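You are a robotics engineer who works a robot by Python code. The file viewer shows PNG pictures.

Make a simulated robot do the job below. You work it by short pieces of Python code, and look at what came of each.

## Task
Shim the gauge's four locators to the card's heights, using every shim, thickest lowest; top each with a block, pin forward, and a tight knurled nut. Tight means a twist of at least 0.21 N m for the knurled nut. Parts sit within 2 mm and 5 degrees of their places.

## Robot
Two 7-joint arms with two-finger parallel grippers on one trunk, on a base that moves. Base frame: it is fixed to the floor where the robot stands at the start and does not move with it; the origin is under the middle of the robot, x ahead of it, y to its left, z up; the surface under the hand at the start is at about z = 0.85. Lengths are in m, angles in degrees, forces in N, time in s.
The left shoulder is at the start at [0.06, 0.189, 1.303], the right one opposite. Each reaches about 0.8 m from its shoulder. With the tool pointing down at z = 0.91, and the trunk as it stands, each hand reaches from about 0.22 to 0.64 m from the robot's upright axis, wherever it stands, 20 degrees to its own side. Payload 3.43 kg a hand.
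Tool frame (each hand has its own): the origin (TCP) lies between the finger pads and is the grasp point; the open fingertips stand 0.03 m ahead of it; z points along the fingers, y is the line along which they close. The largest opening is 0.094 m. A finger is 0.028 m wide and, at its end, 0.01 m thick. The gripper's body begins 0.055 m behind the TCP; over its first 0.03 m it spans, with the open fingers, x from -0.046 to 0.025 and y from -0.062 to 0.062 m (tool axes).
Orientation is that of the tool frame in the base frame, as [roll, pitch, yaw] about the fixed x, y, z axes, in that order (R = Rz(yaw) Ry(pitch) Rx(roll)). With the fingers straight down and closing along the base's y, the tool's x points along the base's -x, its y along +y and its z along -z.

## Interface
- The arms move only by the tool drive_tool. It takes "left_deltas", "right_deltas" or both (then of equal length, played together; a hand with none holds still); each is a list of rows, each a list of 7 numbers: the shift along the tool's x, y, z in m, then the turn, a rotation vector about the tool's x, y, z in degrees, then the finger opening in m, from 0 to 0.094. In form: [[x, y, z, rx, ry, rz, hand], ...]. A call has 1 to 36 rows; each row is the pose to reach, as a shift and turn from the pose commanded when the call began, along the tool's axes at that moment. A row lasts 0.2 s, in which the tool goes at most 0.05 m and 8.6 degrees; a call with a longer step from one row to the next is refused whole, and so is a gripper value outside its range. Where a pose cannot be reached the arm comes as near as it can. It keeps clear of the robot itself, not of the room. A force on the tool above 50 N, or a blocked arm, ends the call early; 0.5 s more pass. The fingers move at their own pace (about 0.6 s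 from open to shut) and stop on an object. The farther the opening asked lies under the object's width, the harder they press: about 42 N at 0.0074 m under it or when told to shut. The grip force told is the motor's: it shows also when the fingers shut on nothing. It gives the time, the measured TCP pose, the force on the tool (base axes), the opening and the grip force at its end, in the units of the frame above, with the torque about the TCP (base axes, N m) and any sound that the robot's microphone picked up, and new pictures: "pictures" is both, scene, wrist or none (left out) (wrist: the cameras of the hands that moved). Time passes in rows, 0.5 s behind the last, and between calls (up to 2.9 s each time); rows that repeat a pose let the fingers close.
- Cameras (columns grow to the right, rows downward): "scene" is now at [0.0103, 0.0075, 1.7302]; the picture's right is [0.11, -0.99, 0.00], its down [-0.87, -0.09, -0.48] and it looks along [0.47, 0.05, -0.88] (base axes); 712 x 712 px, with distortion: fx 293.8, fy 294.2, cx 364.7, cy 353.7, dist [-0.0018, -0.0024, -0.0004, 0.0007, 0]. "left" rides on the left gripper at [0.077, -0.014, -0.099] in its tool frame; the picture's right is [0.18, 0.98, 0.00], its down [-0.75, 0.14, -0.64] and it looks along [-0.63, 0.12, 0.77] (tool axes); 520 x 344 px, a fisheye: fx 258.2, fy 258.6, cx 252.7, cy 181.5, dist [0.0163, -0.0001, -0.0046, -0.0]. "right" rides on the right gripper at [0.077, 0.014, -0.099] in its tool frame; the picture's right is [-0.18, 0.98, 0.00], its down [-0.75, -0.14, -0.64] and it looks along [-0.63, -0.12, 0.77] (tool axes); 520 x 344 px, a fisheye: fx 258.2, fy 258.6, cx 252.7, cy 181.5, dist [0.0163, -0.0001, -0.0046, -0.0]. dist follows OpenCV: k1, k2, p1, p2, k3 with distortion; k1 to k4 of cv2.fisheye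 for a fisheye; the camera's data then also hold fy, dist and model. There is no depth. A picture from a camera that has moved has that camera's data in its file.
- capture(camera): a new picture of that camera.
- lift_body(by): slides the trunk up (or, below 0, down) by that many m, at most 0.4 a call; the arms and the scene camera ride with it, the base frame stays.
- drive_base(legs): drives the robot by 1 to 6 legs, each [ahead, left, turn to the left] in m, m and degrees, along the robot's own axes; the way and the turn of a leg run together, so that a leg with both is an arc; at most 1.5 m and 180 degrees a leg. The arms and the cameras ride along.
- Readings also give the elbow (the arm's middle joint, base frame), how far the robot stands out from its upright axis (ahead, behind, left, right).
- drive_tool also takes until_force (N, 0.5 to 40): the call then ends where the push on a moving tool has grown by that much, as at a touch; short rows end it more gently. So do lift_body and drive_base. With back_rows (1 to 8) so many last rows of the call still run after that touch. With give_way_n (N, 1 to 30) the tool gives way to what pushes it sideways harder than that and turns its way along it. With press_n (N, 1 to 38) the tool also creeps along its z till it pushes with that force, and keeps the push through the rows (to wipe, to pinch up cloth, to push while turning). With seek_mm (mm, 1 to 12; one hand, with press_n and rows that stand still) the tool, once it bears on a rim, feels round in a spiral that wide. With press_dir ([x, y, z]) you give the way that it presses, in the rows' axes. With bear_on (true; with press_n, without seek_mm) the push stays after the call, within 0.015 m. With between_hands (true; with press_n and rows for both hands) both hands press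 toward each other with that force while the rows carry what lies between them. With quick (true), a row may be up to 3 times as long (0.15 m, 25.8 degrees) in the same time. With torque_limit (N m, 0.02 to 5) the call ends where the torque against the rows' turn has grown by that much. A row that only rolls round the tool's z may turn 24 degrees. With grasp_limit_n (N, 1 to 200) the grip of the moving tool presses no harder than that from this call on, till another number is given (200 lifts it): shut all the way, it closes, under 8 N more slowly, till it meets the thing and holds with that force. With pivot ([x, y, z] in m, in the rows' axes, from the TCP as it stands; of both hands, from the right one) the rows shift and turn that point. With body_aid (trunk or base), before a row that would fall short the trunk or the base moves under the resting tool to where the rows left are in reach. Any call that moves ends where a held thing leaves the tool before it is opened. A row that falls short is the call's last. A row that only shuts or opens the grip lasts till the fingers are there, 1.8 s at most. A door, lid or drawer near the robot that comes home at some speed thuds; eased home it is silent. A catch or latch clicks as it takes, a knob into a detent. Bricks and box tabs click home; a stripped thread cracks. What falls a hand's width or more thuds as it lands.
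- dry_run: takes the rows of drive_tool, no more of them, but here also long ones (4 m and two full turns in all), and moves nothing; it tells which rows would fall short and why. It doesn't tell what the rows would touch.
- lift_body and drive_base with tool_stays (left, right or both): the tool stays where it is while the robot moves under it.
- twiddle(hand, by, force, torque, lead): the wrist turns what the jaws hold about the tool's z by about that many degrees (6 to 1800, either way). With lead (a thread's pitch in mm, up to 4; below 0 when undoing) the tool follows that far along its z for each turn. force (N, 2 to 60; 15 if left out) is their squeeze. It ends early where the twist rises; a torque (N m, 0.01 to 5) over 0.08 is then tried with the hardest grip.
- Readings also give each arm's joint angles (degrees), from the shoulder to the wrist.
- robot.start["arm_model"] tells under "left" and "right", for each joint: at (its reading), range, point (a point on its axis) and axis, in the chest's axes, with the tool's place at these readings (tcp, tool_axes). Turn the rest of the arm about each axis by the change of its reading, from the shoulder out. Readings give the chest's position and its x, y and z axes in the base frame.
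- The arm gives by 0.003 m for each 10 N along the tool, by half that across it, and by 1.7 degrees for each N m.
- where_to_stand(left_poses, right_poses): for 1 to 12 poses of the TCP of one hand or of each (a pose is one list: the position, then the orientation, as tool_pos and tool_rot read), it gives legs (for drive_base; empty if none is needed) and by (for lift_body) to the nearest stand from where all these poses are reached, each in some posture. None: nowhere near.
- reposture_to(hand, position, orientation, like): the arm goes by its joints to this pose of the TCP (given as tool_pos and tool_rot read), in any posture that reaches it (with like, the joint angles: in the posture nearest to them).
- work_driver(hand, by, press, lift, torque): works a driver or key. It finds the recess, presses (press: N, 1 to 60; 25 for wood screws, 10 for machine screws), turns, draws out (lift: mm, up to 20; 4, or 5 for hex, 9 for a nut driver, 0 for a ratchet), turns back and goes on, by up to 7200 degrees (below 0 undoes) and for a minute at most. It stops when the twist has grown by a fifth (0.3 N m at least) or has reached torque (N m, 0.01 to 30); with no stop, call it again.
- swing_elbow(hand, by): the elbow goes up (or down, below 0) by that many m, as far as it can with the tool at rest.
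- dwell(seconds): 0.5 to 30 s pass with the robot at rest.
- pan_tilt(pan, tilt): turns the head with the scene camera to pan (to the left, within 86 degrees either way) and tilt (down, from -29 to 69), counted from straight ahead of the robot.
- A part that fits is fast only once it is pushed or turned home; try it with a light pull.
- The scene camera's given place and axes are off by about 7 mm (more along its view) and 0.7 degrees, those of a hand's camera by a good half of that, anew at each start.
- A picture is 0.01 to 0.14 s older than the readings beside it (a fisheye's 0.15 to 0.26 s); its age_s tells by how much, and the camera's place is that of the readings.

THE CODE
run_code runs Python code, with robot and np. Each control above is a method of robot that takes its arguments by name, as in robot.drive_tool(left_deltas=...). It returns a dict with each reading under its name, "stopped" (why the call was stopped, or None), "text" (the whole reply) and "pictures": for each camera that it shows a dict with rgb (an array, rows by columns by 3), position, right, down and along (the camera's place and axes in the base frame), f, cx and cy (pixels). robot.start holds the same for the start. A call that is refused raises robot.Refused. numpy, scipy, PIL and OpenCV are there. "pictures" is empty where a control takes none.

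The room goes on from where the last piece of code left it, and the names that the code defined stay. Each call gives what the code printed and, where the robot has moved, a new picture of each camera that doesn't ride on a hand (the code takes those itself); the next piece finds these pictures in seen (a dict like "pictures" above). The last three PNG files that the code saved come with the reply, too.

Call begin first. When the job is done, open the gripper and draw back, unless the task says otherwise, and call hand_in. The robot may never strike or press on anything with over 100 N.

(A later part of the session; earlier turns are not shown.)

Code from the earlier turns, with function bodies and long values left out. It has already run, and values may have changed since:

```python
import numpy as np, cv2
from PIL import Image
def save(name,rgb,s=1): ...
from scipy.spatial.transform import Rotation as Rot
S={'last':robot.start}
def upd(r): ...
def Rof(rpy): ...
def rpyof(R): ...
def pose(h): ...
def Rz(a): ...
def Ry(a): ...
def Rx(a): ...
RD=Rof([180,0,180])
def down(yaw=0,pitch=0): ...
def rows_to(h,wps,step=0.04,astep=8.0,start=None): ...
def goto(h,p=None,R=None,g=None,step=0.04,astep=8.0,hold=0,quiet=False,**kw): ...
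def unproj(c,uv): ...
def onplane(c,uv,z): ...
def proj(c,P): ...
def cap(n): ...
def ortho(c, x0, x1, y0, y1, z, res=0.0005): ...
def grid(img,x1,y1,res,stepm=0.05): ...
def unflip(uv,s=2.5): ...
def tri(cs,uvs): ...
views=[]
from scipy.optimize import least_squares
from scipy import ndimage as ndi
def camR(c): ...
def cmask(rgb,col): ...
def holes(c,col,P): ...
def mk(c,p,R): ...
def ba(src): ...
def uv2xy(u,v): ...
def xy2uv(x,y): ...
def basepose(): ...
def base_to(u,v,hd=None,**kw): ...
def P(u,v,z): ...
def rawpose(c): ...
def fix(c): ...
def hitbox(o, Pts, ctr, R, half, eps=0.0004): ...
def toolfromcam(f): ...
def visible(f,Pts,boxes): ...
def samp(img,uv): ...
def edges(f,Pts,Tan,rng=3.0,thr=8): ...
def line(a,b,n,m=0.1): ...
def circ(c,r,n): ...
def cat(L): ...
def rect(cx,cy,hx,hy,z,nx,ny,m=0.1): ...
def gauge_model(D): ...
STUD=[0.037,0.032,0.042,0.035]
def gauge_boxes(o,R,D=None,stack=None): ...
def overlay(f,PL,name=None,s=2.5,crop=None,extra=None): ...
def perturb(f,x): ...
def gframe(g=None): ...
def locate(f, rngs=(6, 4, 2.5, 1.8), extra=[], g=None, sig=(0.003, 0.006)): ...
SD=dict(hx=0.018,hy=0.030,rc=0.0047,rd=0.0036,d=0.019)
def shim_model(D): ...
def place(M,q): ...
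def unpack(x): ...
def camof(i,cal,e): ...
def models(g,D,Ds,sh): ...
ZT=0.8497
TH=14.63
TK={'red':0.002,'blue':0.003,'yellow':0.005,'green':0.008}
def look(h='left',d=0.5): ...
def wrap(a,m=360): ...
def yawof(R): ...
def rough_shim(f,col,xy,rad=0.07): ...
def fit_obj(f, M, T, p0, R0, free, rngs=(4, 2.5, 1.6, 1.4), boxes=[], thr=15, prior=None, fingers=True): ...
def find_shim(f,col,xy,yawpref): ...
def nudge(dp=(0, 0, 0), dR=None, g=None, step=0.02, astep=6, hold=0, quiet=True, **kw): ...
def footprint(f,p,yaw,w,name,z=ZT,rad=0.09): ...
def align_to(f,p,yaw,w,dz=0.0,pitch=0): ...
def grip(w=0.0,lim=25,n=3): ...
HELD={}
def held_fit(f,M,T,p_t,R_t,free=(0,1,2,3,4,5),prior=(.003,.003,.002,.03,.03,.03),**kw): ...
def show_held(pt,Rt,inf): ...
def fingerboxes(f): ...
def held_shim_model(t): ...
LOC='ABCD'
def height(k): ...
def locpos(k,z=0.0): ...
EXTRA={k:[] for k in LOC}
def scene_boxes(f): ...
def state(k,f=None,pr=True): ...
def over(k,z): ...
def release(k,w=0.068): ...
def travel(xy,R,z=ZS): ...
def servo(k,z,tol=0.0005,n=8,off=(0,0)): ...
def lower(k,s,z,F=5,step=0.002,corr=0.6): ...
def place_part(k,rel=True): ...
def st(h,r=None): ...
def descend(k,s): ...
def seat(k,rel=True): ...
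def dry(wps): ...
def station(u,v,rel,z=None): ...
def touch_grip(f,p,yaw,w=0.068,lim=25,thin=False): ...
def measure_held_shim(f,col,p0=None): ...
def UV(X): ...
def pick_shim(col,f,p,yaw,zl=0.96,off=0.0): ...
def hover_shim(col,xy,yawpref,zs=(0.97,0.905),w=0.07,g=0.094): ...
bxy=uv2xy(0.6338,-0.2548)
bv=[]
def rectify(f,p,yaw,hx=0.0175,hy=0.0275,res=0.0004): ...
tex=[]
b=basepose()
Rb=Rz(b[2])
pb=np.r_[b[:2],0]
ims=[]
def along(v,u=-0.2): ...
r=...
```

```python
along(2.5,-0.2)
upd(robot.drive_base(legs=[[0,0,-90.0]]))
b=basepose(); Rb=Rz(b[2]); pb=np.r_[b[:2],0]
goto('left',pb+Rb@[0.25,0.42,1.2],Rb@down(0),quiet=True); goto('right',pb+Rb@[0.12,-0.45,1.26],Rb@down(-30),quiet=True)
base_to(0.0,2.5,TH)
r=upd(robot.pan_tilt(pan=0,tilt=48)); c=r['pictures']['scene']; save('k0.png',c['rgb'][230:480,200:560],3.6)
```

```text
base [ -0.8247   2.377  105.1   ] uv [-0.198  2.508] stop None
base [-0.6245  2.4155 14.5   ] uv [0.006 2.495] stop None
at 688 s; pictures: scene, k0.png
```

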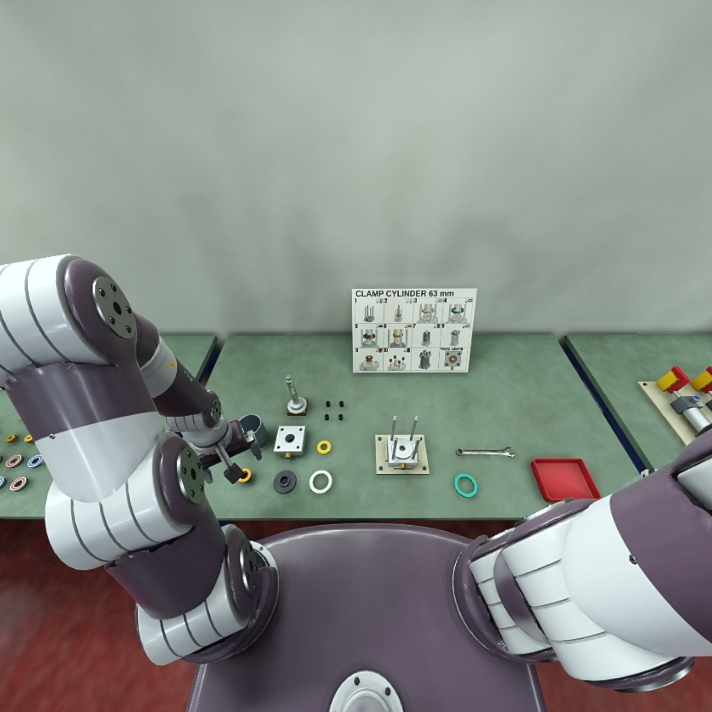

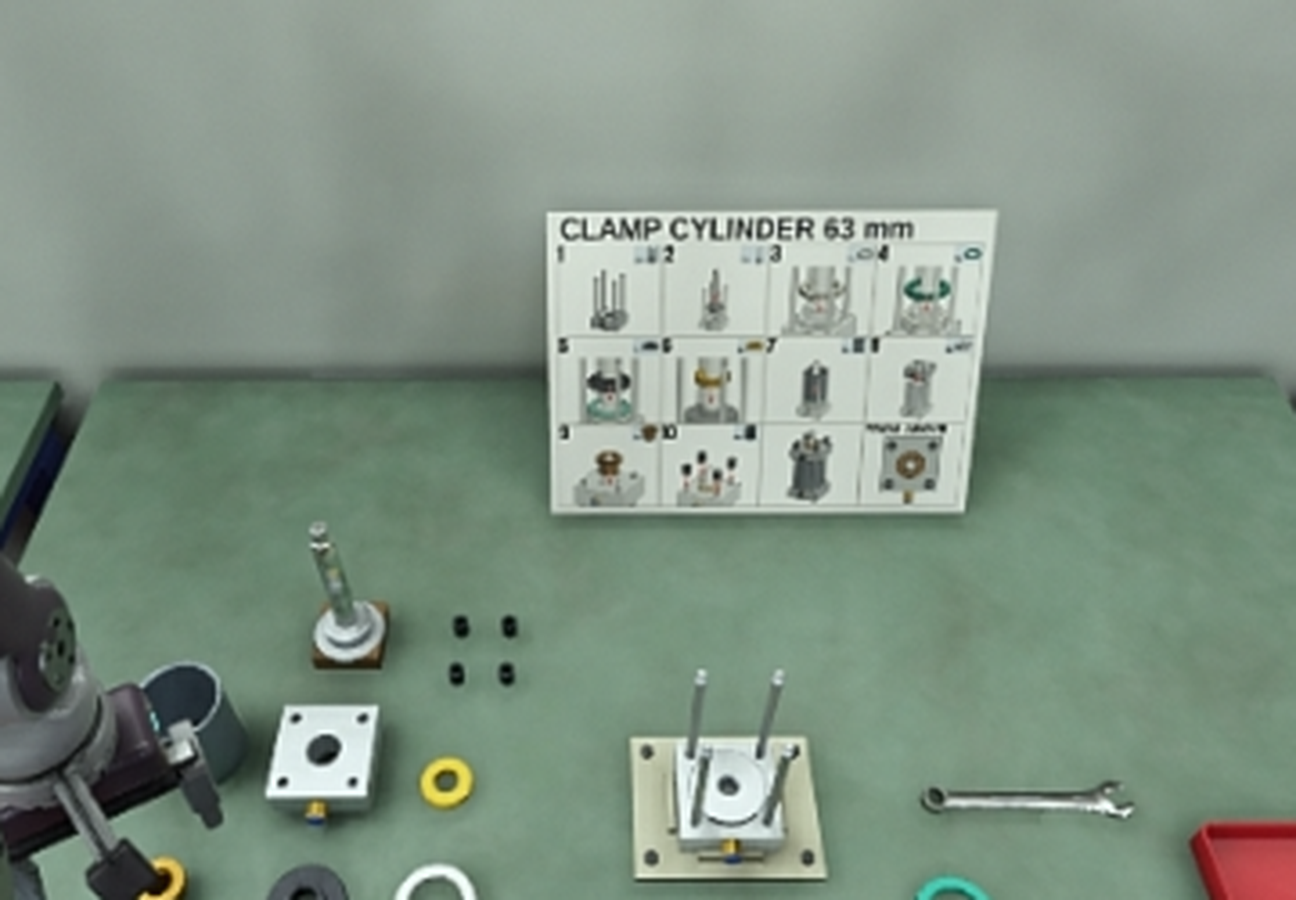

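```python
base_to(-0.12,2.5,TH)
for v in (1.2,-0.05,-0.2): base_to(-0.12,v,TH)
station(0.10,-0.20,-45,1.26)
upd(robot.pan_tilt(pan=45,tilt=60))
NUTS=[(0.468,0.348),(0.541,0.129),(0.32,-0.015),(0.795,-0.128)]
def nutmask(o):
    a=o.astype(float); r,g,b=a[...,0],a[...,1],a[...,2]; return (r>0.93*g)&(b<0.72*g)&(r>35)
def rough_nut(f,xy,rad=0.05,z=ZT+0.008):
    res=0.0005; o=ortho(f,xy[0]-rad,xy[0]+rad,xy[1]-rad,xy[1]+rad,z,res); m=ndi.binary_fill_holes(ndi.binary_closing(nutmask(o),iterations=2))
    lab,n=ndi.label(m); i=1+np.argmax([(lab==k).sum() for k in range(1,n+1)]); r,c=ndi.center_of_mass(lab==i)
    return np.array([xy[0]+rad-r*res,xy[1]+rad-c*res])
goto('left',np.r_[NUTS[1],1.05],down(0),g=0.094,quiet=True)
goto('left',np.r_[NUTS[0],1.0],down(20),g=0.094,quiet=True); f=look(); xy=rough_nut(f,NUTS[0]); print(xy)
goto('left',np.r_[xy,0.91],down(20),quiet=True); nv=[look()]
goto('left',np.r_[xy+(Rz(20)@[0.055,0,0])[:2],0.915],down(20,-28),quiet=True); nv.append(look()); print(nv[-1]['position'])
def crop(f,X,r=45,s=6):
    u,v=proj(f,X)[0].round().astype(int); a=np.pad(f['rgb'],((r,r),(r,r),(0,0)))[v:v+2*r,u:u+2*r][::-1,::-1]
    return np.array(Image.fromarray(np.ascontiguousarray(a)).resize((2*r*s,2*r*s),Image.BICUBIC))
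save('k0.png',np.hstack([crop(f,np.r_[xy,0.86],50) for f in nv]))
```

```text
base [-0.744  2.386 15.   ] uv [-0.117  2.497] stop None
base [-0.4351  1.1256 13.7   ] uv [-0.137  1.199] stop None
base [-0.0923 -0.0867 14.6   ] uv [-0.111 -0.061] stop None
base [-0.0658 -0.2257 14.6   ] uv [-0.121 -0.202] stop None
base [  0.1481  -0.1669 -30.6   ] uv [ 0.101 -0.199] stop None
shoulder [ 0.279 -0.112] 1.267 heading -45.230000000000004 None
[0.47045251 0.35488974]
[0.42412865 0.32659793 0.96977377]
at 718 s; pictures: scene, k0.png
```

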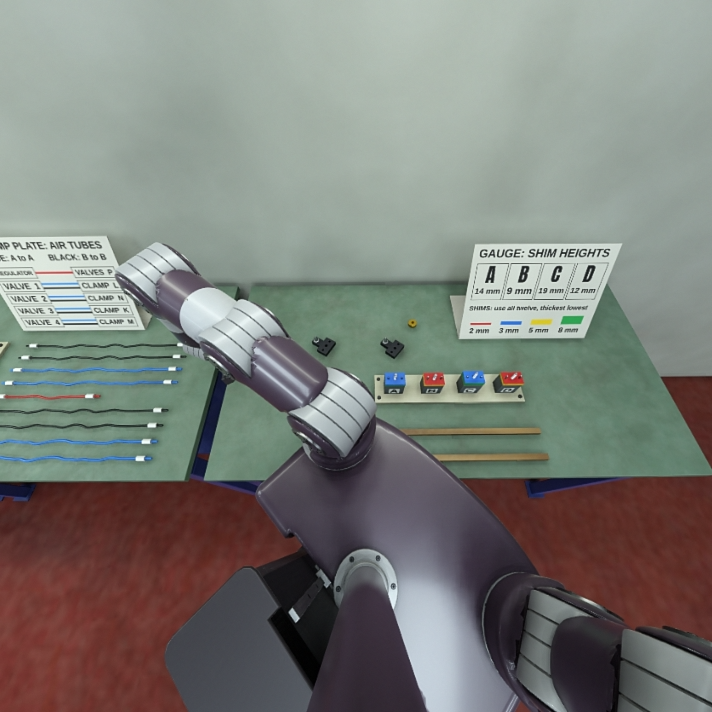

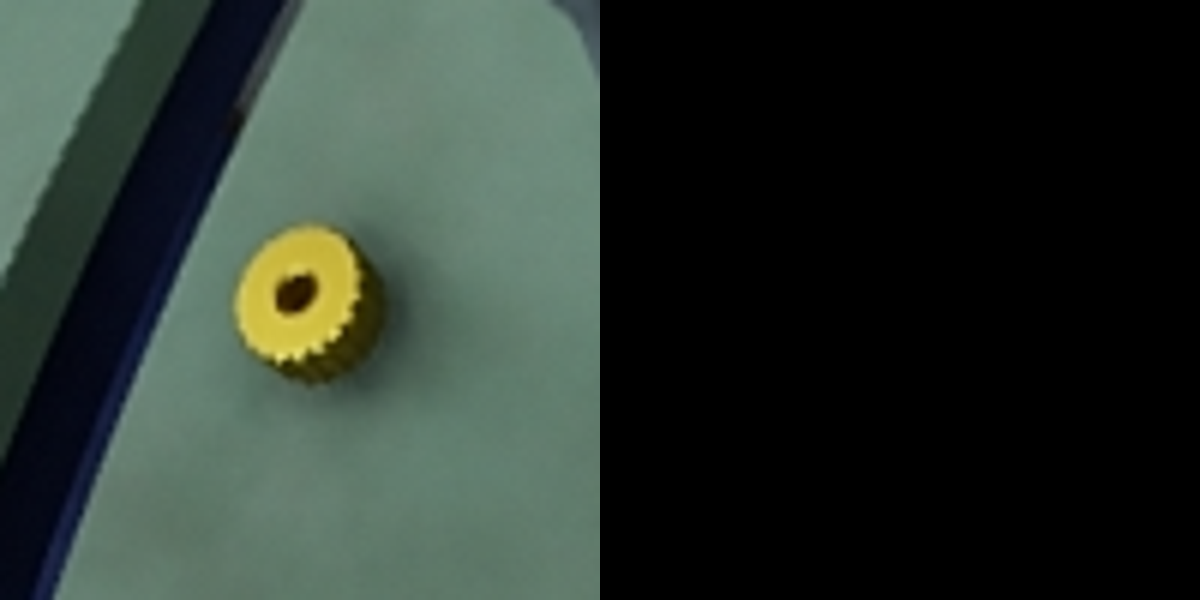

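```python
print(nv[0]['tool'][0],rpyof(nv[0]['tool'][1]),nv[1]['tool'][0],rpyof(nv[1]['tool'][1]))
print(S['last']['left_joint angles'],S['last']['left_ft_force'])
save('k0.png',np.hstack([f['rgb'][::-1,::-1] for f in nv]),1.4)
```

```text
[0.505  0.1718 1.0052] [ 178.6    1.1 -170.3] [0.5224 0.3738 0.9158] [ 180.    27.6 -159.8]
[101.3, 66.8, 1.3, 99.2, 104.9, 21.8, -153.0] [-0.6, 0.0, 0.5]
at 718 s; pictures: k0.png
```

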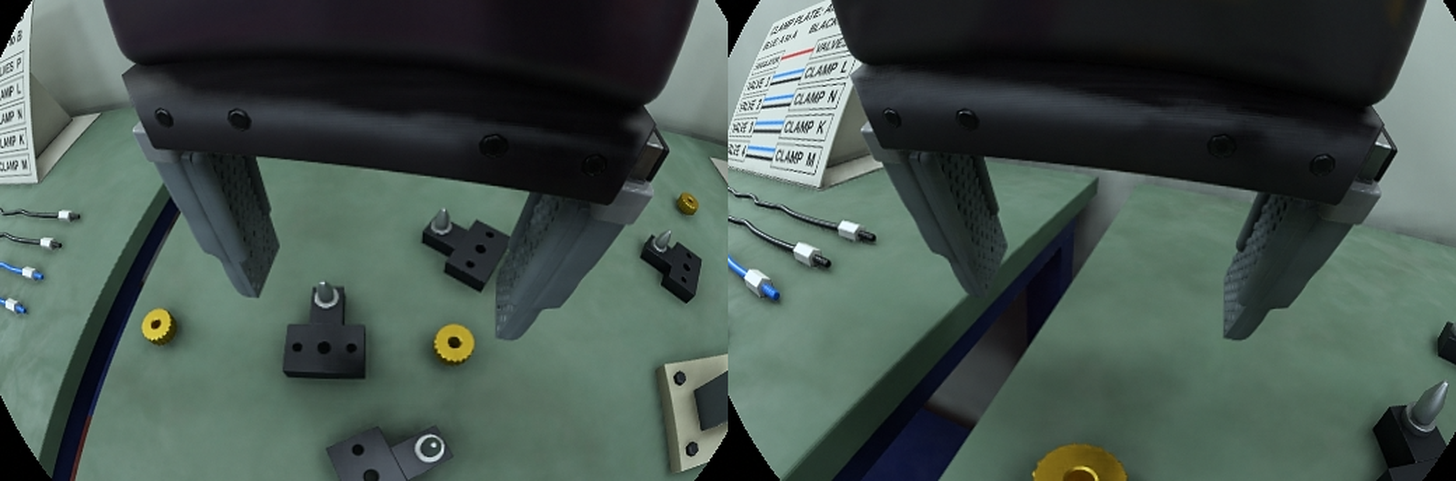

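```python
_goto=goto
def goto(h,p=None,R=None,g=None,step=0.04,astep=8.0,hold=0,quiet=False,**kw):
    r=_goto(h,p,R,g,step,astep,hold,quiet,**kw)
    bad=[l for l in r['text'].split('\n') if 'out of reach' in l]
    if bad or (r['stopped'] and not kw): raise RuntimeError(str(bad)+str(r['stopped']))
    return r
nudge([0,0,0.12],step=0.03); st('left')
r=upd(robot.reposture_to(hand='left',position=[0.50,0.22,1.06],orientation=[180,0,-160],like=[90,20,25,100,0,30,40])); st('left'); print(r['left_joint angles'])
dry([(np.r_[0.4705,0.355,1.0],down(20)),(np.r_[0.4705,0.355,0.88],down(20))])
```

```text
left t=720.6 [0.5194, 0.3729, 1.0332] [180.0, 27.6, -159.8] F [0.0, 0.9, -0.7] T [0.02, 0.01, 0.0] w 0.0941 gf 0.1 stop  []
left t=722.6 [0.5003, 0.2204, 1.0611] [-179.8, 0.2, -160.2] F [-0.4, -0.5, 0.0] T [0.03, -0.02, -0.01] w 0.0941 gf 0.1 stop  []
[82.7, 23.3, 17.3, 117.6, 0.5, 21.7, -32.7]
dry: every row is in reach
at 723 s; pictures: scene
```

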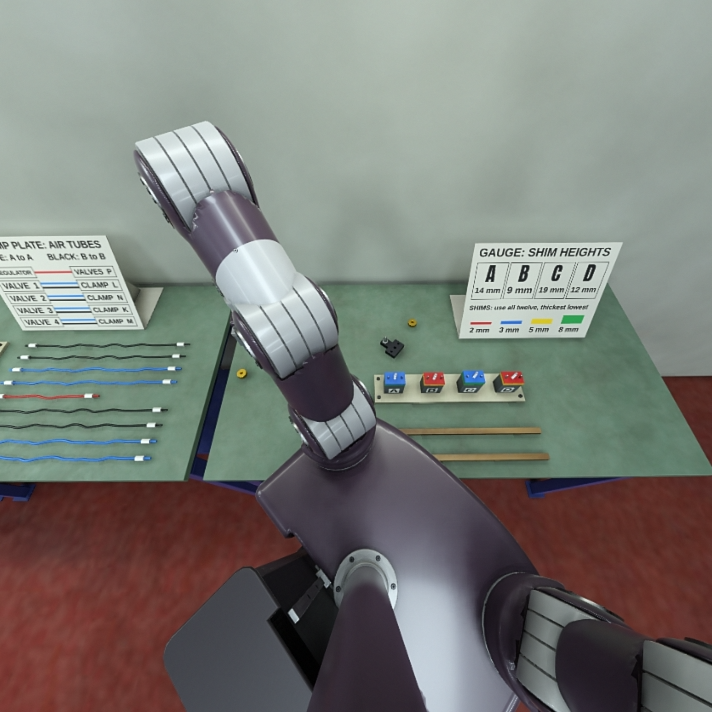

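```python
NV={}
for i,yws in((0,(20,80,140)),(1,(-20,40,100))):
    travel(NUTS[i],down(yws[0]),1.0); f=look(); xy=rough_nut(f,NUTS[i]); NUTS[i]=tuple(xy); NV[i]=[]
    for yw in yws:
        goto('left',np.r_[xy,0.93],down(yw),quiet=True)
        if i==0: goto('left',np.r_[xy,0.90],down(yw),quiet=True)
        NV[i].append(look())
        if i==0: nudge([0,0,0.03])
    print(xy)
save('k0.png',np.vstack([np.hstack([crop(f,np.r_[NUTS[i],0.86],36,6) for f in NV[i]]) for i in NV]))
```

```text
[0.47132869 0.35054826]
[0.54471368 0.1304087 ]
at 749 s; pictures: scene, k0.png
```

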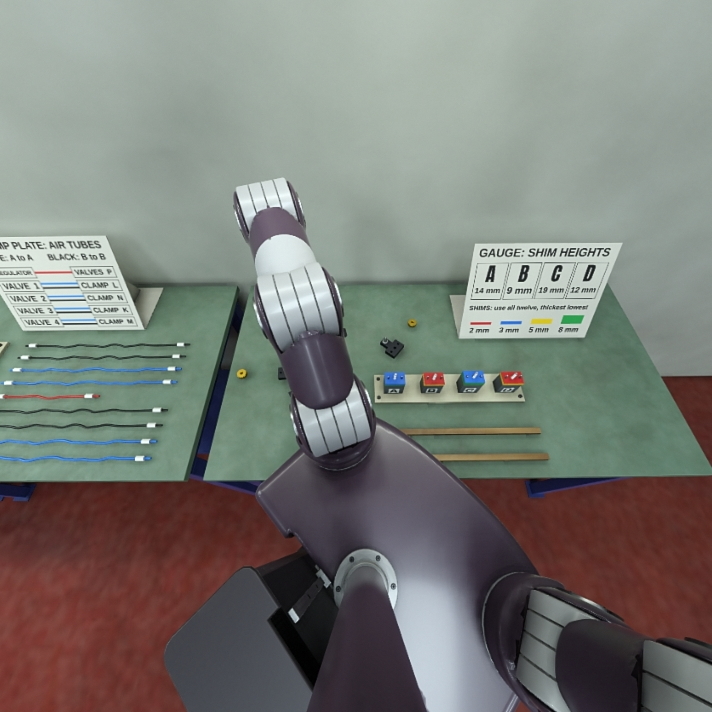

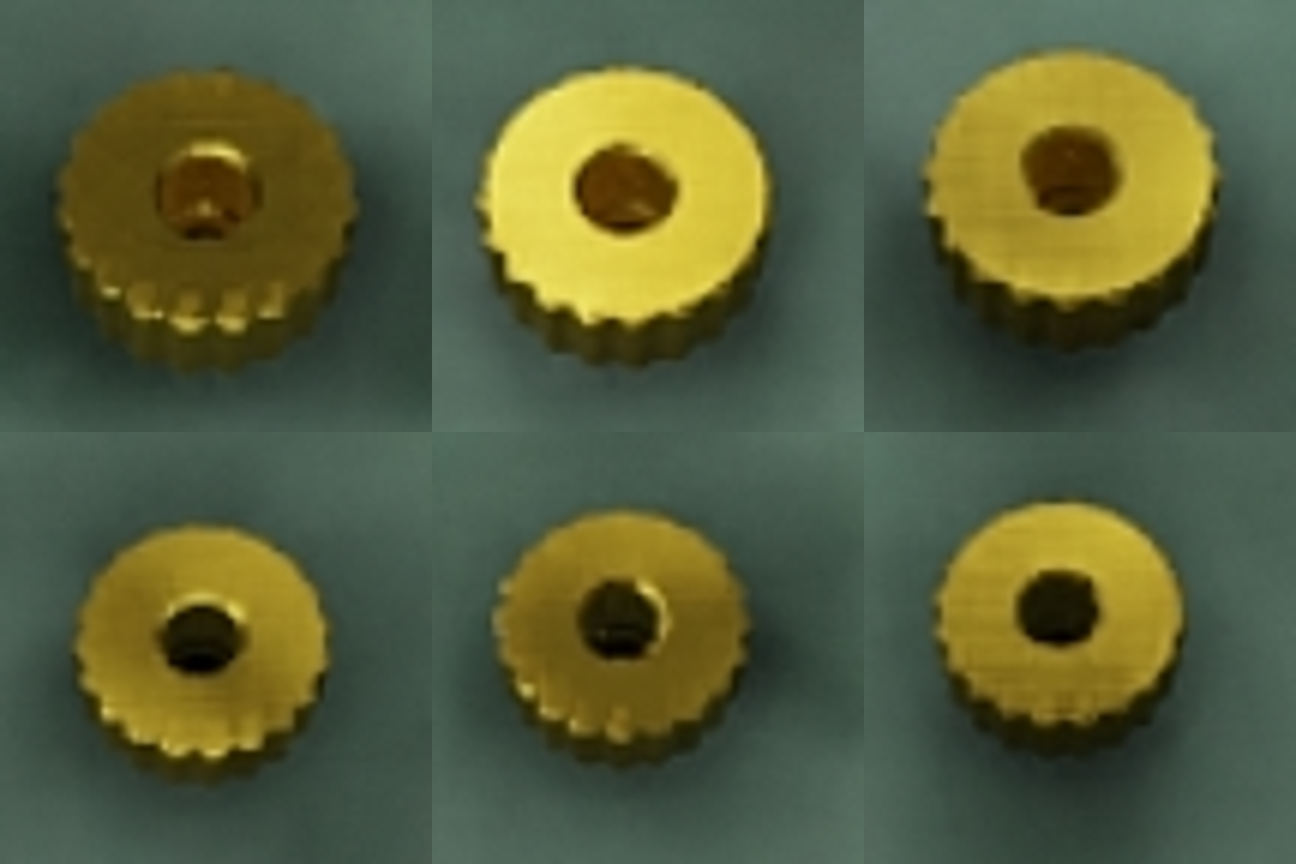

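```python
BD=dict(hx=0.018,hy=0.028,t=0.016,nx=0.050,ny=0.011,nt=0.014,px=0.040)
def block_model(D):  # origin: middle of the top face; nose along +x
    hx,hy,t,nx,ny,nt=[D[k] for k in('hx','hy','t','nx','ny','nt')]; L=[]
    for z,zn in((0,nt-t),(-t,-t)):
        L+=[line((-hx,-hy,z),(-hx,hy,z),12,.07),line((-hx,hy,z),(hx,hy,z),8),line((-hx,-hy,z),(hx,-hy,z),8),line((hx,ny,z),(hx,hy,z),4,.2),line((hx,-ny,z),(hx,-hy,z),4,.2),
            line((hx,ny,zn),(nx,ny,zn),7,.12),line((hx,-ny,zn),(nx,-ny,zn),7,.12),line((nx,-ny,zn),(nx,ny,zn),5,.15)]
    for a,b in((-hx,hy),(-hx,-hy),(hx,hy),(hx,-hy),(nx,ny),(nx,-ny)): L.append(line((a,b,-0.003),(a,b,-t+0.002),3))
    L+=[circ((0,0,0),SD['rc'],14),circ((0,SD['d'],0),SD['rd'],12),circ((0,-SD['d'],0),SD['rd'],12)]
    return cat(L)
def block_boxes(p,R,D=None,m=0.0):
    D=D or BD; t=D['t']
    return [(p+R@[0,0,-t/2],R,(D['hx']+m,D['hy']+m,t/2+m)),(p+R@[(D['hx']+D['nx'])/2,0,-t+D['nt']/2],R,((D['nx']-D['hx'])/2+m,D['ny']+m,D['nt']/2+m)),
            (p+R@[D['px'],0,0.011],R,(0.0065,0.0065,0.014)),(p+R@[D['px'],0,0.0005],R,(0.0095,0.0095,0.003))]
def rough_block(f,xy,yaw0,rad=0.08):
    res=0.001; o=ortho(f,xy[0]-rad,xy[0]+rad,xy[1]-rad,xy[1]+rad,ZT+0.012,res).astype(float)
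    m=((o[...,1]<1.08*o[...,0]+4)&(o[...,2]>0.85*o[...,1])).astype(np.float32); best=None
    X,Y=np.meshgrid(np.arange(56,-57,-1)*res,np.arange(56,-57,-1)*res,indexing='ij')
    for a in np.arange(yaw0-40,yaw0+41,2.0):
        x=X*np.cos(np.radians(a))+Y*np.sin(np.radians(a)); y=-X*np.sin(np.radians(a))+Y*np.cos(np.radians(a))
        ins=lambda e:((abs(x)<.018+e)&(abs(y)<.028+e))|((x>0)&(x<.05+e)&(abs(y)<.011+e))
        k=(2.0*ins(0)-ins(0.007)).astype(np.float32); sc=cv2.matchTemplate(m,k,cv2.TM_CCORR); i=np.unravel_index(sc.argmax(),sc.shape)
        if best is None or sc.max()>best[0]: best=(sc.max(),xy[0]+rad-(i[0]+56)*res,xy[1]+rad-(i[1]+56)*res,a)
    return best[1:]
def find_block(f,xy,yaw0):
    x,y,a=rough_block(f,xy,yaw0); M,T=block_model(BD)
    p,R,inf=fit_obj(f,M,T,np.array([x,y,ZT+BD['t']]),Rz(a),[0,1,2,5],rngs=(6,4,2.5,1.6,1.4),boxes=block_boxes,thr=8,prior=[.01,.01,.002,1,1,.2])
    return p,np.degrees(np.arctan2(R[1,0],R[0,0])),inf
res_=[find_block(f,bxy,68) for f in bv]
for p,a,inf in res_: print(p.round(4),round(a,2),inf['n'],round(inf['med'],2))
# refine the sizes
keys=['hx','hy','t','nx','ny','nt']; M0,T0_=block_model(BD); ms=[]
for f,(p,a,inf) in zip(bv,res_):
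    Mw=p+M0@Rz(a).T; v=visible(f,Mw,block_boxes(p,Rz(a))); e,n,ok,_=edges(f,Mw[v],(T0_@Rz(a).T)[v],2.0,8); ms.append((np.where(v)[0][ok],e[ok],n[ok]))
def rs(x):
    D=dict(BD); D.update(zip(keys,x[:6])); M,_=block_model(D); o=[]
    for i,(f,(idx,e,n)) in enumerate(zip(bv,ms)):
        q=x[6+4*i:10+4*i]; o.append(((proj(f,q[:3]+M[idx]@Rz(np.degrees(q[3])).T)-e)*n).sum(1))
    return np.concatenate(o)
s=least_squares(rs,np.r_[[BD[k] for k in keys],np.concatenate([np.r_[p,np.radians(a)] for p,a,_ in res_])],loss='cauchy',f_scale=0.3,x_scale=1e-3)
print(dict(zip(keys,(s.x[:6]*1e3).round(2))),s.x[8::4].round(4))
def unc(uv,s=4,o=(110,100)): return unflip([(uv[0]+o[0]*s,uv[1]+o[1]*s)],s)
X,e=tri([bv[1],bv[3]],[unc((686,329)),unc((441,521))]); print('pin top',(Rz(res_[1][1]).T@(X-res_[1][0])*1e3).round(1),e)
overlay(bv[3],[(res_[3][2]['Mv'],'white')],'k0.png',4,(190,200,330,300))
```

```text
[ 0.6758 -0.0896  0.8664] 65.26 102 0.17
[ 0.6768 -0.0899  0.8655] 65.63 99 0.13
[ 0.6761 -0.0895  0.8669] 66.2 114 0.24
[ 0.6768 -0.0902  0.8656] 66.29 103 0.18
{'hx': np.float64(17.8), 'hy': np.float64(27.86), 't': np.float64(15.77), 'nx': np.float64(49.68), 'ny': np.float64(11.91), 'nt': np.float64(15.18)} [0.8672 0.8663 0.8676 0.8662]
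pin top [38.2  0.3 25.7] [0.0002, 0.0002]
at 749 s; pictures: k0.png
```

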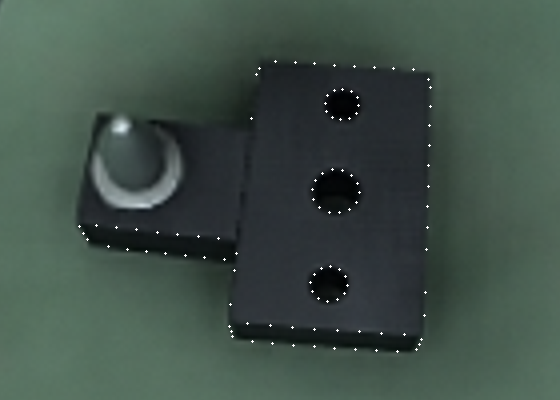

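```python
BD.update(hx=0.0179,hy=0.0279,t=0.016,nx=0.0498,ny=0.012,nt=0.0152,px=0.038)
def hover_block(xy,a,flip,zs=(0.99,0.93),g=0.085):
    xy=np.array(xy[:2])
    for z in zs:
        ty=wrap(a+180*flip); goto('left',np.r_[xy,z],down(ty),g=g,quiet=True); f=look()
        p,a,inf=find_block(f,xy,a); xy=p[:2]; tp,tR=toolfromcam(f)
        print('block',p.round(4),round(a,2),inf['n'],round(inf['med'],2),'rel',((p-tp)*1e3).round(1),round(wrap(a+180*flip-yawof(tR)),2))
    overlay(f,[(inf['Mv'],'white')],'l.png',1.8); return f,p,a
def measure_held_block(f,flip,p0=None):
    M,T=block_model(BD); R0=RD.T@Rz(180*flip)
    p0=np.array([-0.0008,0.0004,0.0307-0.016+0.002]) if p0 is None else p0
    pt,Rt,inf=held_fit(f,M,T,p0,R0,prior=(.003,.003,.0008,.003,.01,.01),rngs=(4,2.5,1.6,1.3),thr=7,boxes=block_boxes)
    print('in hand',(pt*1e3).round(2),np.degrees(inf['x'][3:]).round(2),inf['n'],round(inf['med'],2))
    HELD.update(p=pt,R=Rt,t=0.016,boxes=[((0,0,-0.008),(0.020,0.030,0.0095)),((0.034,0,-0.008),(0.0185,0.0145,0.0095)),((0.038,0,0.012),(0.009,0.009,0.015))],inf=inf,col='block',flip=flip); return inf
def pick_block(f,p,a,flip,zl=0.96):
    tp=toolfromcam(f)[0]; align_to(f,p,wrap(a+180*flip),0.07,dz=0.91-tp[2])
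    r=nudge([0,0,0.8817-toolfromcam(look())[0][2]],step=0.004,until_force=4)
    if r['stopped']: raise RuntimeError('touched')
    r=grip(lim=40)
    if abs(r['left_gripper_width']-0.055)>0.0025: raise RuntimeError('bad grip')
    nudge([0,0,0.008],step=0.002); nudge([0,0,zl-pose('left')[0][2]],step=0.015)
    f=look(); print('load',S['last']['left_mean force']); inf=measure_held_block(f,flip); overlay(f,[(inf['Mv'],'white')],'h.png',3,(130,100,420,320))
goto('left',np.r_[NUTS[1],1.03],down(60),quiet=True)
goto('left',P(0.62,-0.15,1.03),down(-20),quiet=True)
goto('left',np.r_[0.6765,-0.09,1.02],down(-114),quiet=True)
f,p,a=hover_block((0.6765,-0.09),66,1)
```

```text
block [ 0.676  -0.0887  0.8672] 65.89 117 0.16 rel [   1.2    1.2 -123.6] -0.25
block [ 0.6764 -0.09    0.8662] 65.61 111 0.21 rel [ -1.1  -1.3 -61.5] -0.52
at 759 s; pictures: scene, l.png
```

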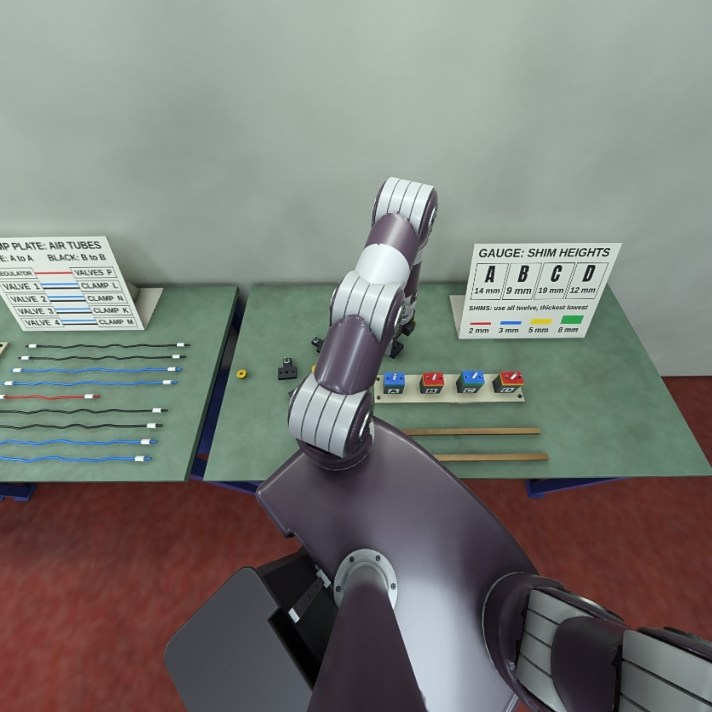

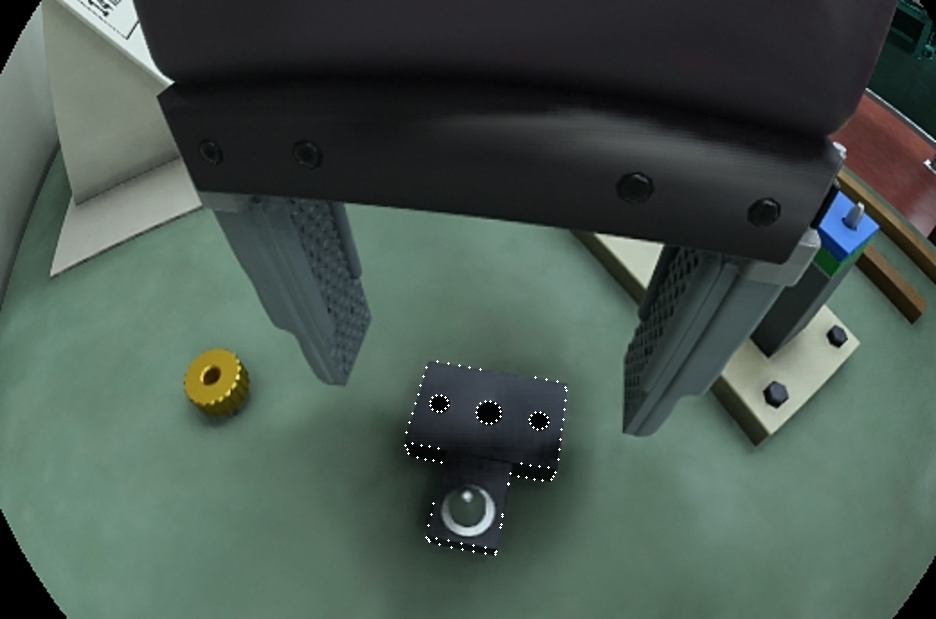

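```python
def state(k,f=None,pr=True):
    f=f or look(); fc,inf=locate(f,extra=scene_boxes(f),rngs=(5,3,2,1.6),sig=(0.0012,0.0015)); o,R=gframe()
    tp,tR=toolfromcam(fc); TG=HELD.get('TG',np.eye(3))
    if HELD: p=tp+tR@HELD['p']; Rr=tR@HELD['R']; pb=p-Rr@[0,0,HELD['t']]
    else: pb=tp+tR@[0,0,0.03]; Rr=tR@RD.T
    e=R.T@(pb-locpos(k)); rv=np.degrees(Rot.from_matrix(R.T@Rr@TG.T).as_rotvec())
    if pr: print(k,'off',(e*1e3).round(1),'rot',rv.round(1),'n',inf['n'],inf['med'].round(2))
    return dict(e=e,rv=rv,f=fc,inf=inf,pb=pb,Rr=Rr,tp=tp,tR=tR)
def over(k,z):
    o,R=gframe(); Rt=R@HELD.get('TG',np.eye(3))@HELD['R'].T; pb=HELD['p']-HELD['R']@[0,0,HELD['t']]
    return locpos(k,z)-Rt@pb,Rt
pick_block(f,p,a,1)
nudge([0,0,1.05-pose('left')[0][2]],step=0.03)
goto('left',P(0.56,-0.36,1.05),down(-50),quiet=True)
HELD['TG']=Rz(180)
s=place_part('C',rel=False)
```

```text
left t=763.8 [0.6744, -0.0904, 0.8825] [179.9, -0.3, 65.8] F [0.0, 0.9, 0.2] T [0.02, -0.06, 0.04] w 0.0554 gf 41.9 stop  []
load [0.06, -0.07, -3.25]
in hand [ 0.74  0.28 16.34] [ 0.1  -0.84 -0.03] 97 0.17
C off [ 0.9  1.1 62.2] rot [ 0.  -0.2 -0.2] n 161 0.11
C off [-0.4 -0.5 45.5] rot [ 0.1 -0.2 -0.2] n 162 0.11
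C off [-0.1 -0.7 44.6] rot [ 0.1 -0.3 -0.2] n 161 0.11
C off [ 0.4 -0.1 44.6] rot [ 0.1 -0.2 -0.2] n 162 0.12
C off [-0.7  0.5 27.3] rot [ 0.  -0.3 -0.2] n 157 0.1
   F [0.83, 0.45, -3.48]
left t=782.9 [0.5935, -0.3232, 0.9717] [179.8, 1.1, -165.5] F [0.6, -0.1, -3.7] T [0.01, -0.02, 0.02] w 0.0554 gf 41.8 stop stopped in row 7 (left hand): the force on the tool changed by as much as was asked; the c []
C off [ 0.1  0.4 19.8] rot [ 0.  -0.3 -0.2] n 157 0.12
   F [-0.27, -0.35, -3.2]
at 783 s; pictures: scene, h.png, seat.png
```

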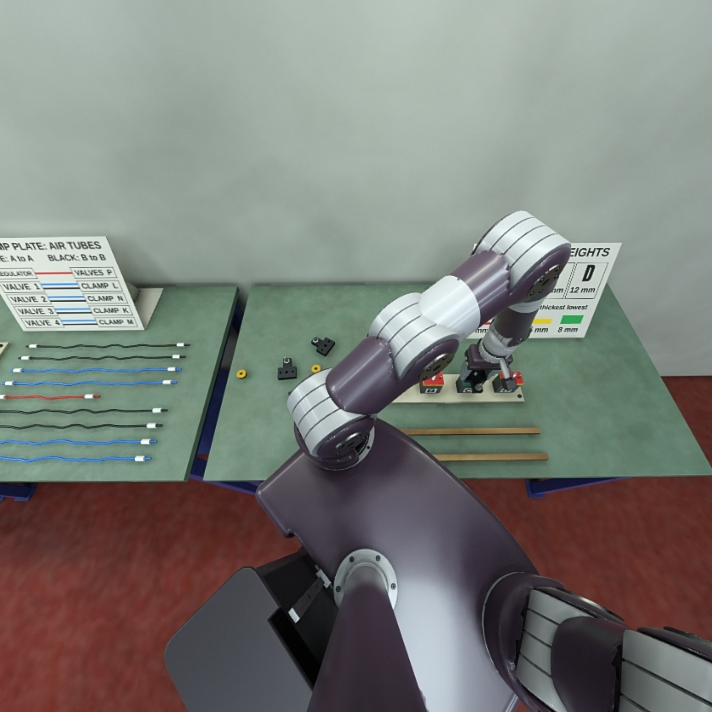

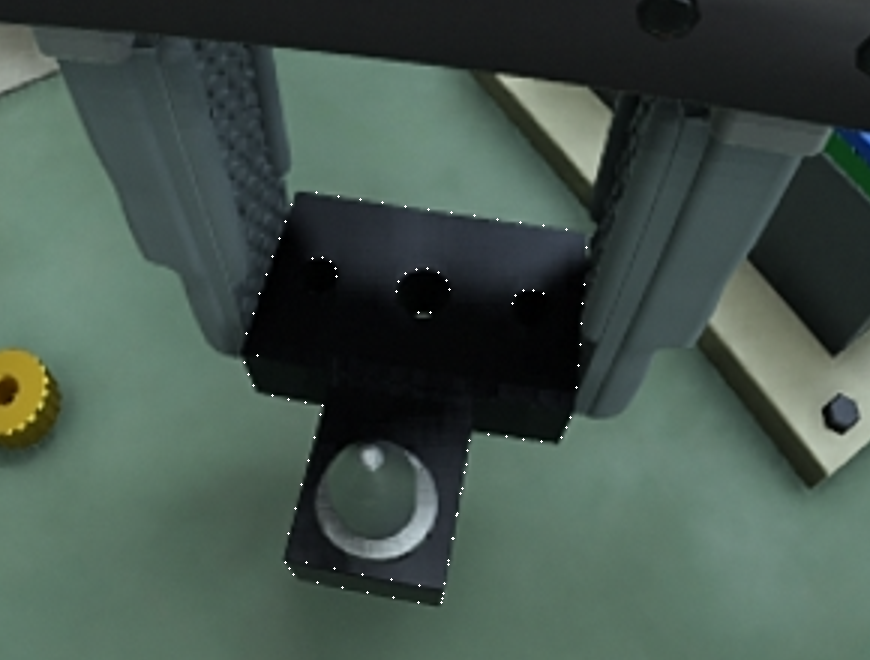

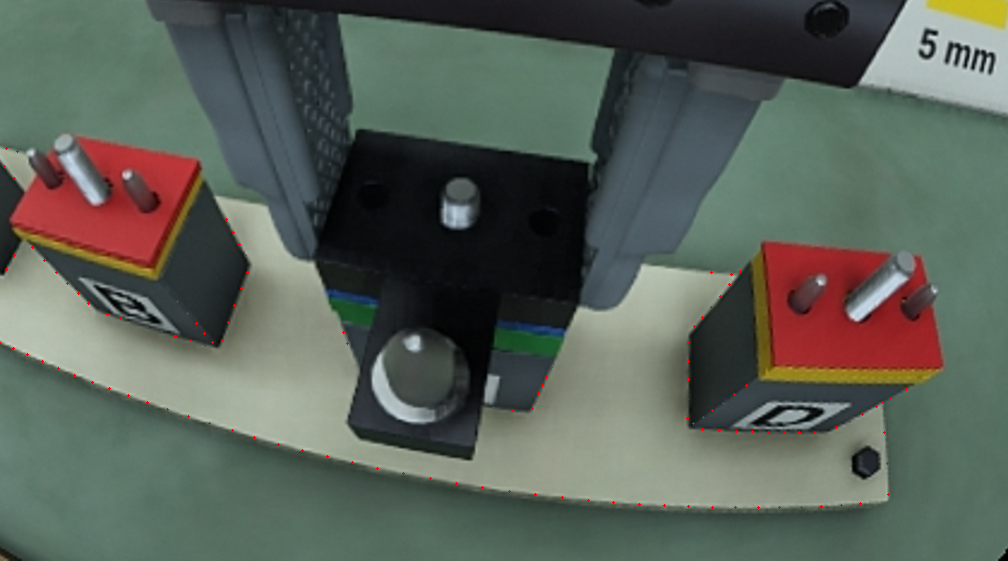

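```python
def extra(r): return [l for l in r['text'].split('\n') if not any(l.startswith(k) for k in('time_s','left_','right_','trunk','robot x','stands','chest','head','left joints','right joints'))]
def pushpull(k):
    r=upd(robot.drive_tool(left_deltas=[[0,0,0,0,0,0,0.0]]*10,press_n=15)); st('left'); print(extra(r)); state(k)
    for i in range(5):
        r=nudge([0,0,0.0015],step=0.0005,hold=3,until_force=8); s=state(k); print('  F',S['last']['left_mean force'],extra(r))
        if r['stopped']: break
pushpull('C')
```

```text
left t=785.5 [0.5935, -0.3231, 0.9715] [-180.0, 0.8, -165.5] F [-0.6, 0.4, 11.2] T [0.0, 0.23, -0.01] w 0.0554 gf 42.2 stop  []
[]
C off [ 0.   0.2 19.6] rot [-0.1 -0.  -0.3] n 160 0.11
C off [-0.1  0.2 19.6] rot [-0.1 -0.2 -0.2] n 159 0.13
  F [1.93, 0.5, 8.42] []
C off [-0.   0.2 19.6] rot [-0.1 -0.1 -0.2] n 159 0.12
  F [-0.18, -1.02, 5.91] []
C off [ 0.   0.4 19.6] rot [-0.1 -0.1 -0.1] n 156 0.12
  F [0.82, -1.83, 2.25] []
C off [-0.7  0.5 19.7] rot [-0.1 -0.3 -0.2] n 156 0.12
  F [0.83, 0.82, -0.45] []
C off [-0.3  0.3 19.8] rot [ 0.1 -0.3 -0.2] n 155 0.11
  F [-0.15, 0.38, -3.58] []
at 796 s; pictures: scene
```

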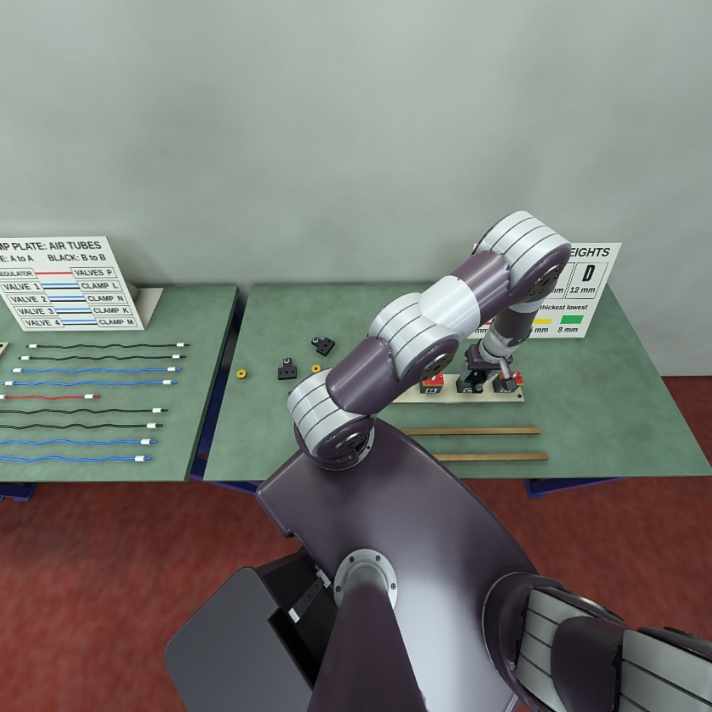

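```python
for i in range(3):
    r=nudge([0,0,0.002],step=0.0005,hold=3,until_force=6); s=state('C'); print('  F',S['last']['left_mean force'],extra(r))
    if r['stopped']: break
if s['e'][2]>0.022:
    r=nudge([0,0,0.035],step=0.002,until_force=8); s=state('C')
    assert not r['stopped']
    nudge([0,0,0.03],step=0.02)
    p_=pose('left')[0]
    for yw in (-45,-105,-165.4): goto('left',p_,down(yw),quiet=True)
    print(S['last']['left_joint angles'])
    HELD['TG']=np.eye(3); p_,R_=over('C',STUD[2]+0.02); goto('left',p_,R_,quiet=True)
    s=seat('C',rel=False)
```

```text
C off [-0.1  0.7 22.6] rot [-0.  -0.3 -0.2] n 155 0.11
  F [0.2, 0.25, -3.67] []
C off [-0.2  0.1 24.7] rot [ 0.  -0.3 -0.2] n 158 0.12
  F [0.44, 0.11, -3.4] []
C off [-0.3  0.1 25.8] rot [ 0.  -0.3 -0.2] n 160 0.1
  F [-0.02, 0.1, -3.46] []
C off [-0.4  0.2 61.9] rot [ 0.  -0.3 -0.2] n 162 0.11
[-13.5, 42.9, 2.2, 105.4, 0.0, 29.2, -121.2]
C off [-1.1  0.1 62.4] rot [-0.   0.1 -0.1] n 152 0.12
C off [ 1.  -0.1 44.4] rot [-0.1  0.1 -0.1] n 148 0.16
C off [ 0.3 -0.3 44.5] rot [-0.1  0.1 -0.1] n 147 0.15
C off [-0.7  0.4 27.6] rot [-0.   0.1 -0.1] n 143 0.16
   F [-0.1, -0.05, -3.57]
left t=821.9 [0.5923, -0.3244, 0.9722] [179.9, 0.8, 14.7] F [0.1, -0.2, -3.5] T [0.01, 0.05, 0.0] w 0.0554 gf 42.1 stop stopped in row 7 (left hand): the force on the tool changed by as much as was asked; the c []
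C off [ 0.2  0.4 19.6] rot [-0.   0.1 -0.1] n 139 0.17
   F [0.16, 0.01, -2.95]
at 822 s; pictures: scene, seat.png
```

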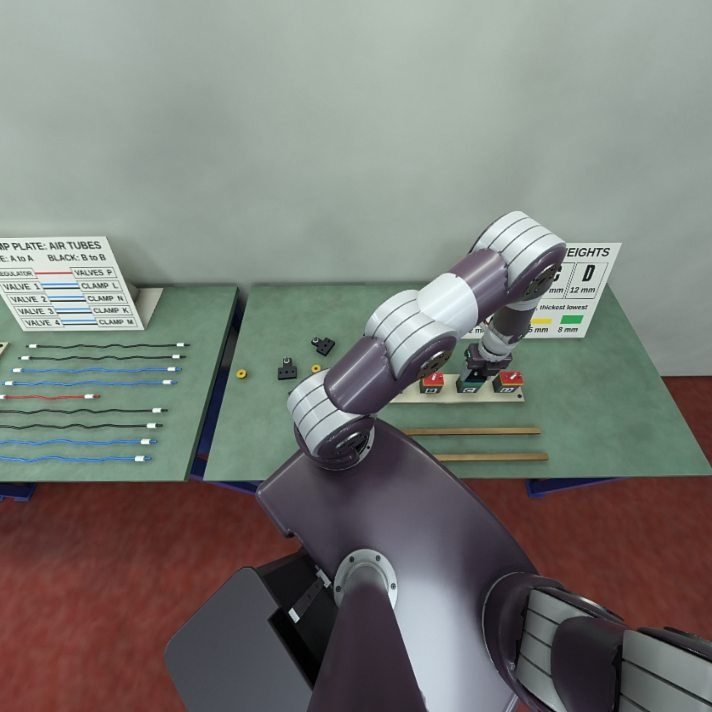

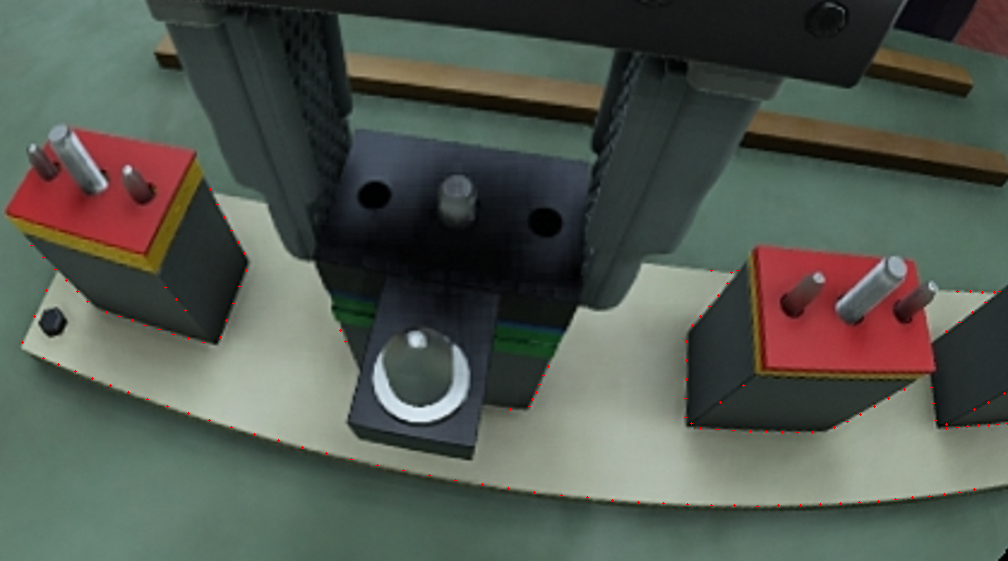

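```python
pushpull('C')
for i in range(2):
    r=nudge([0,0,0.002],step=0.0005,hold=3,until_force=6); s=state('C'); print('  F',S['last']['left_mean force'],extra(r))
    if r['stopped']: break
```

```text
left t=824.5 [0.5921, -0.3245, 0.972] [180.0, 0.4, 14.7] F [-0.8, 2.4, 11.5] T [0.22, -0.16, -0.02] w 0.0554 gf 42.0 stop  []
[]
C off [ 0.4  0.3 19.3] rot [ 0.  -0.4  0. ] n 138 0.18
C off [ 0.4  0.2 19.3] rot [ 0.  -0.4  0. ] n 137 0.19
  F [-0.29, 1.62, 11.06] []
C off [ 0.3  0.3 19.4] rot [ 0.  -0.1 -0.1] n 136 0.18
  F [-1.11, -0.74, 5.68] []
C off [ 0.4  0.2 19.4] rot [ 0.1 -0.  -0.1] n 137 0.19
  F [-0.87, 0.4, 3.44] []
C off [ 0.   0.2 19.5] rot [ 0.1  0.1 -0.1] n 141 0.17
  F [-0.6, 0.33, -0.38] []
C off [ 0.3  0.  19.6] rot [-0.   0.1 -0.1] n 136 0.19
  F [-0.23, -0.26, -3.19] []
C off [ 0.3  0.2 21.9] rot [-0.1  0.1 -0.1] n 137 0.18
  F [0.14, -0.35, -2.9] []
C off [-0.1  0.7 24. ] rot [-0.1  0.1 -0.1] n 140 0.18
  F [0.02, -0.05, -3.26] []
at 839 s; pictures: scene
```

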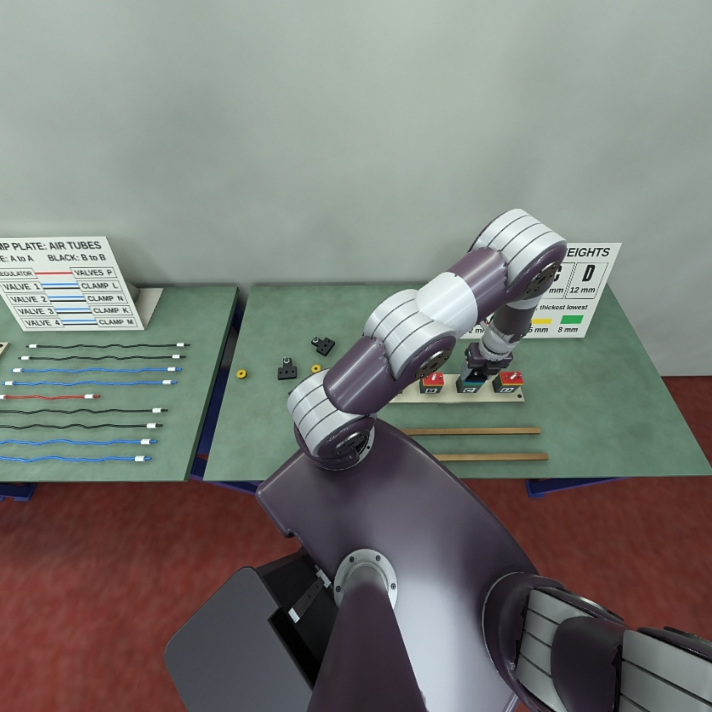

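```python
TK['block']=0.016
def place_part(k,rel=True):
    i=LOC.index(k)
    p_,R_=over(k,STUD[i]+0.02); travel(p_,R_,max(1.05,p_[2])); goto('left',p_,R_,quiet=True)
    return seat(k,rel)
def descend(k,s):
    h=height(k); o,R=gframe(); stops=0
    while True:
        z=s['e'][2]
        if z-h<0.001: break
        tz=[q for q in (0.027,0.017) if h+0.002<q<z-0.003]+[h-0.0045]
        Fm=np.array(S['last']['left_mean force']); d=np.array([0,0,tz[0]])-s['e']; d[:2]*=0.5; d=R@d
        if np.linalg.norm(Fm[:2])>1.2: d[:2]=Fm[:2]*0.00018
        if np.linalg.norm(d[:2])>0.0002 and stops: nudge([d[0],d[1],0],hold=1); d[:2]=0
        r=nudge(d,step=0.002,until_force=6); s=state(k); print('   F',S['last']['left_mean force'])
        if r['stopped']:
            stops+=1
            if s['e'][2]-h>=0.001 and stops>3: break
        elif tz[0]<h: break
    overlay(s['f'],[(s['inf']['Mv'],'red')],'seat.png',1.8,(80,110,500,344))
    if not(-0.0016<s['e'][2]-h<0.001): raise RuntimeError('not seated: %.4f vs %.4f'%(s['e'][2],h))
    return s
def finish_block(k):
    nudge([0,0,-0.002],step=0.001,hold=2); release(k); EXTRA[k]+=[((-0.034,0,height(k)-0.008),(0.019,0.015,0.010)),((-0.038,0,height(k)+0.012),(0.009,0.009,0.015))]
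r=nudge([0,0,0.038],step=0.002,until_force=8); assert not r['stopped']
nudge([0,0,0.03],step=0.02); p_=pose('left')[0]
for yw in (-105,-45,14.6): goto('left',p_,down(yw),quiet=True)
HELD['TG']=Rz(180); s=place_part('C',rel=False); finish_block('C')
travel(P(0.58,-0.3,0),down(-30),1.06)
travel(P(0.62,-0.1,0),down(-90),1.05)
travel([0.632,0.128],down(-105),1.03)
f,p,a=hover_block((0.632,0.128),75,1)
```

```text
C off [ 0.2 -0.9 62.7] rot [ 0.1 -0.1 -0.2] n 161 0.09
C off [-0.3  0.2 44.5] rot [ 0.  -0.1 -0.2] n 159 0.12
C off [-0.1  0.7 27.3] rot [ 0.  -0.1 -0.2] n 158 0.12
   F [0.3, 0.17, -3.91]
left t=858.5 [0.5939, -0.3253, 0.9722] [179.8, 1.0, -165.5] F [0.3, 0.1, -2.4] T [0.0, -0.05, -0.03] w 0.0554 gf 42.4 stop stopped in row 7 (left hand): the force on the tool changed by as much as was asked; the c []
C off [-0.4  0.  19.8] rot [-0.  -0.2 -0.2] n 154 0.13
   F [-0.15, 0.23, -3.37]
left t=863.7 [0.5914, -0.3224, 1.0286] [179.8, 0.9, -165.5] F [-0.2, 0.0, 0.2] T [0.02, -0.01, 0.03] w 0.0675 gf 0.1 stop  []
block [0.6306 0.1292 0.866 ] 73.3 116 0.18 rel [  -3.5    0.4 -123. ] -1.88
block [0.6315 0.1297 0.8667] 73.36 111 0.18 rel [ -0.8   0.  -66.2] 0.22
at 873 s; pictures: scene, seat.png, l.png
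```

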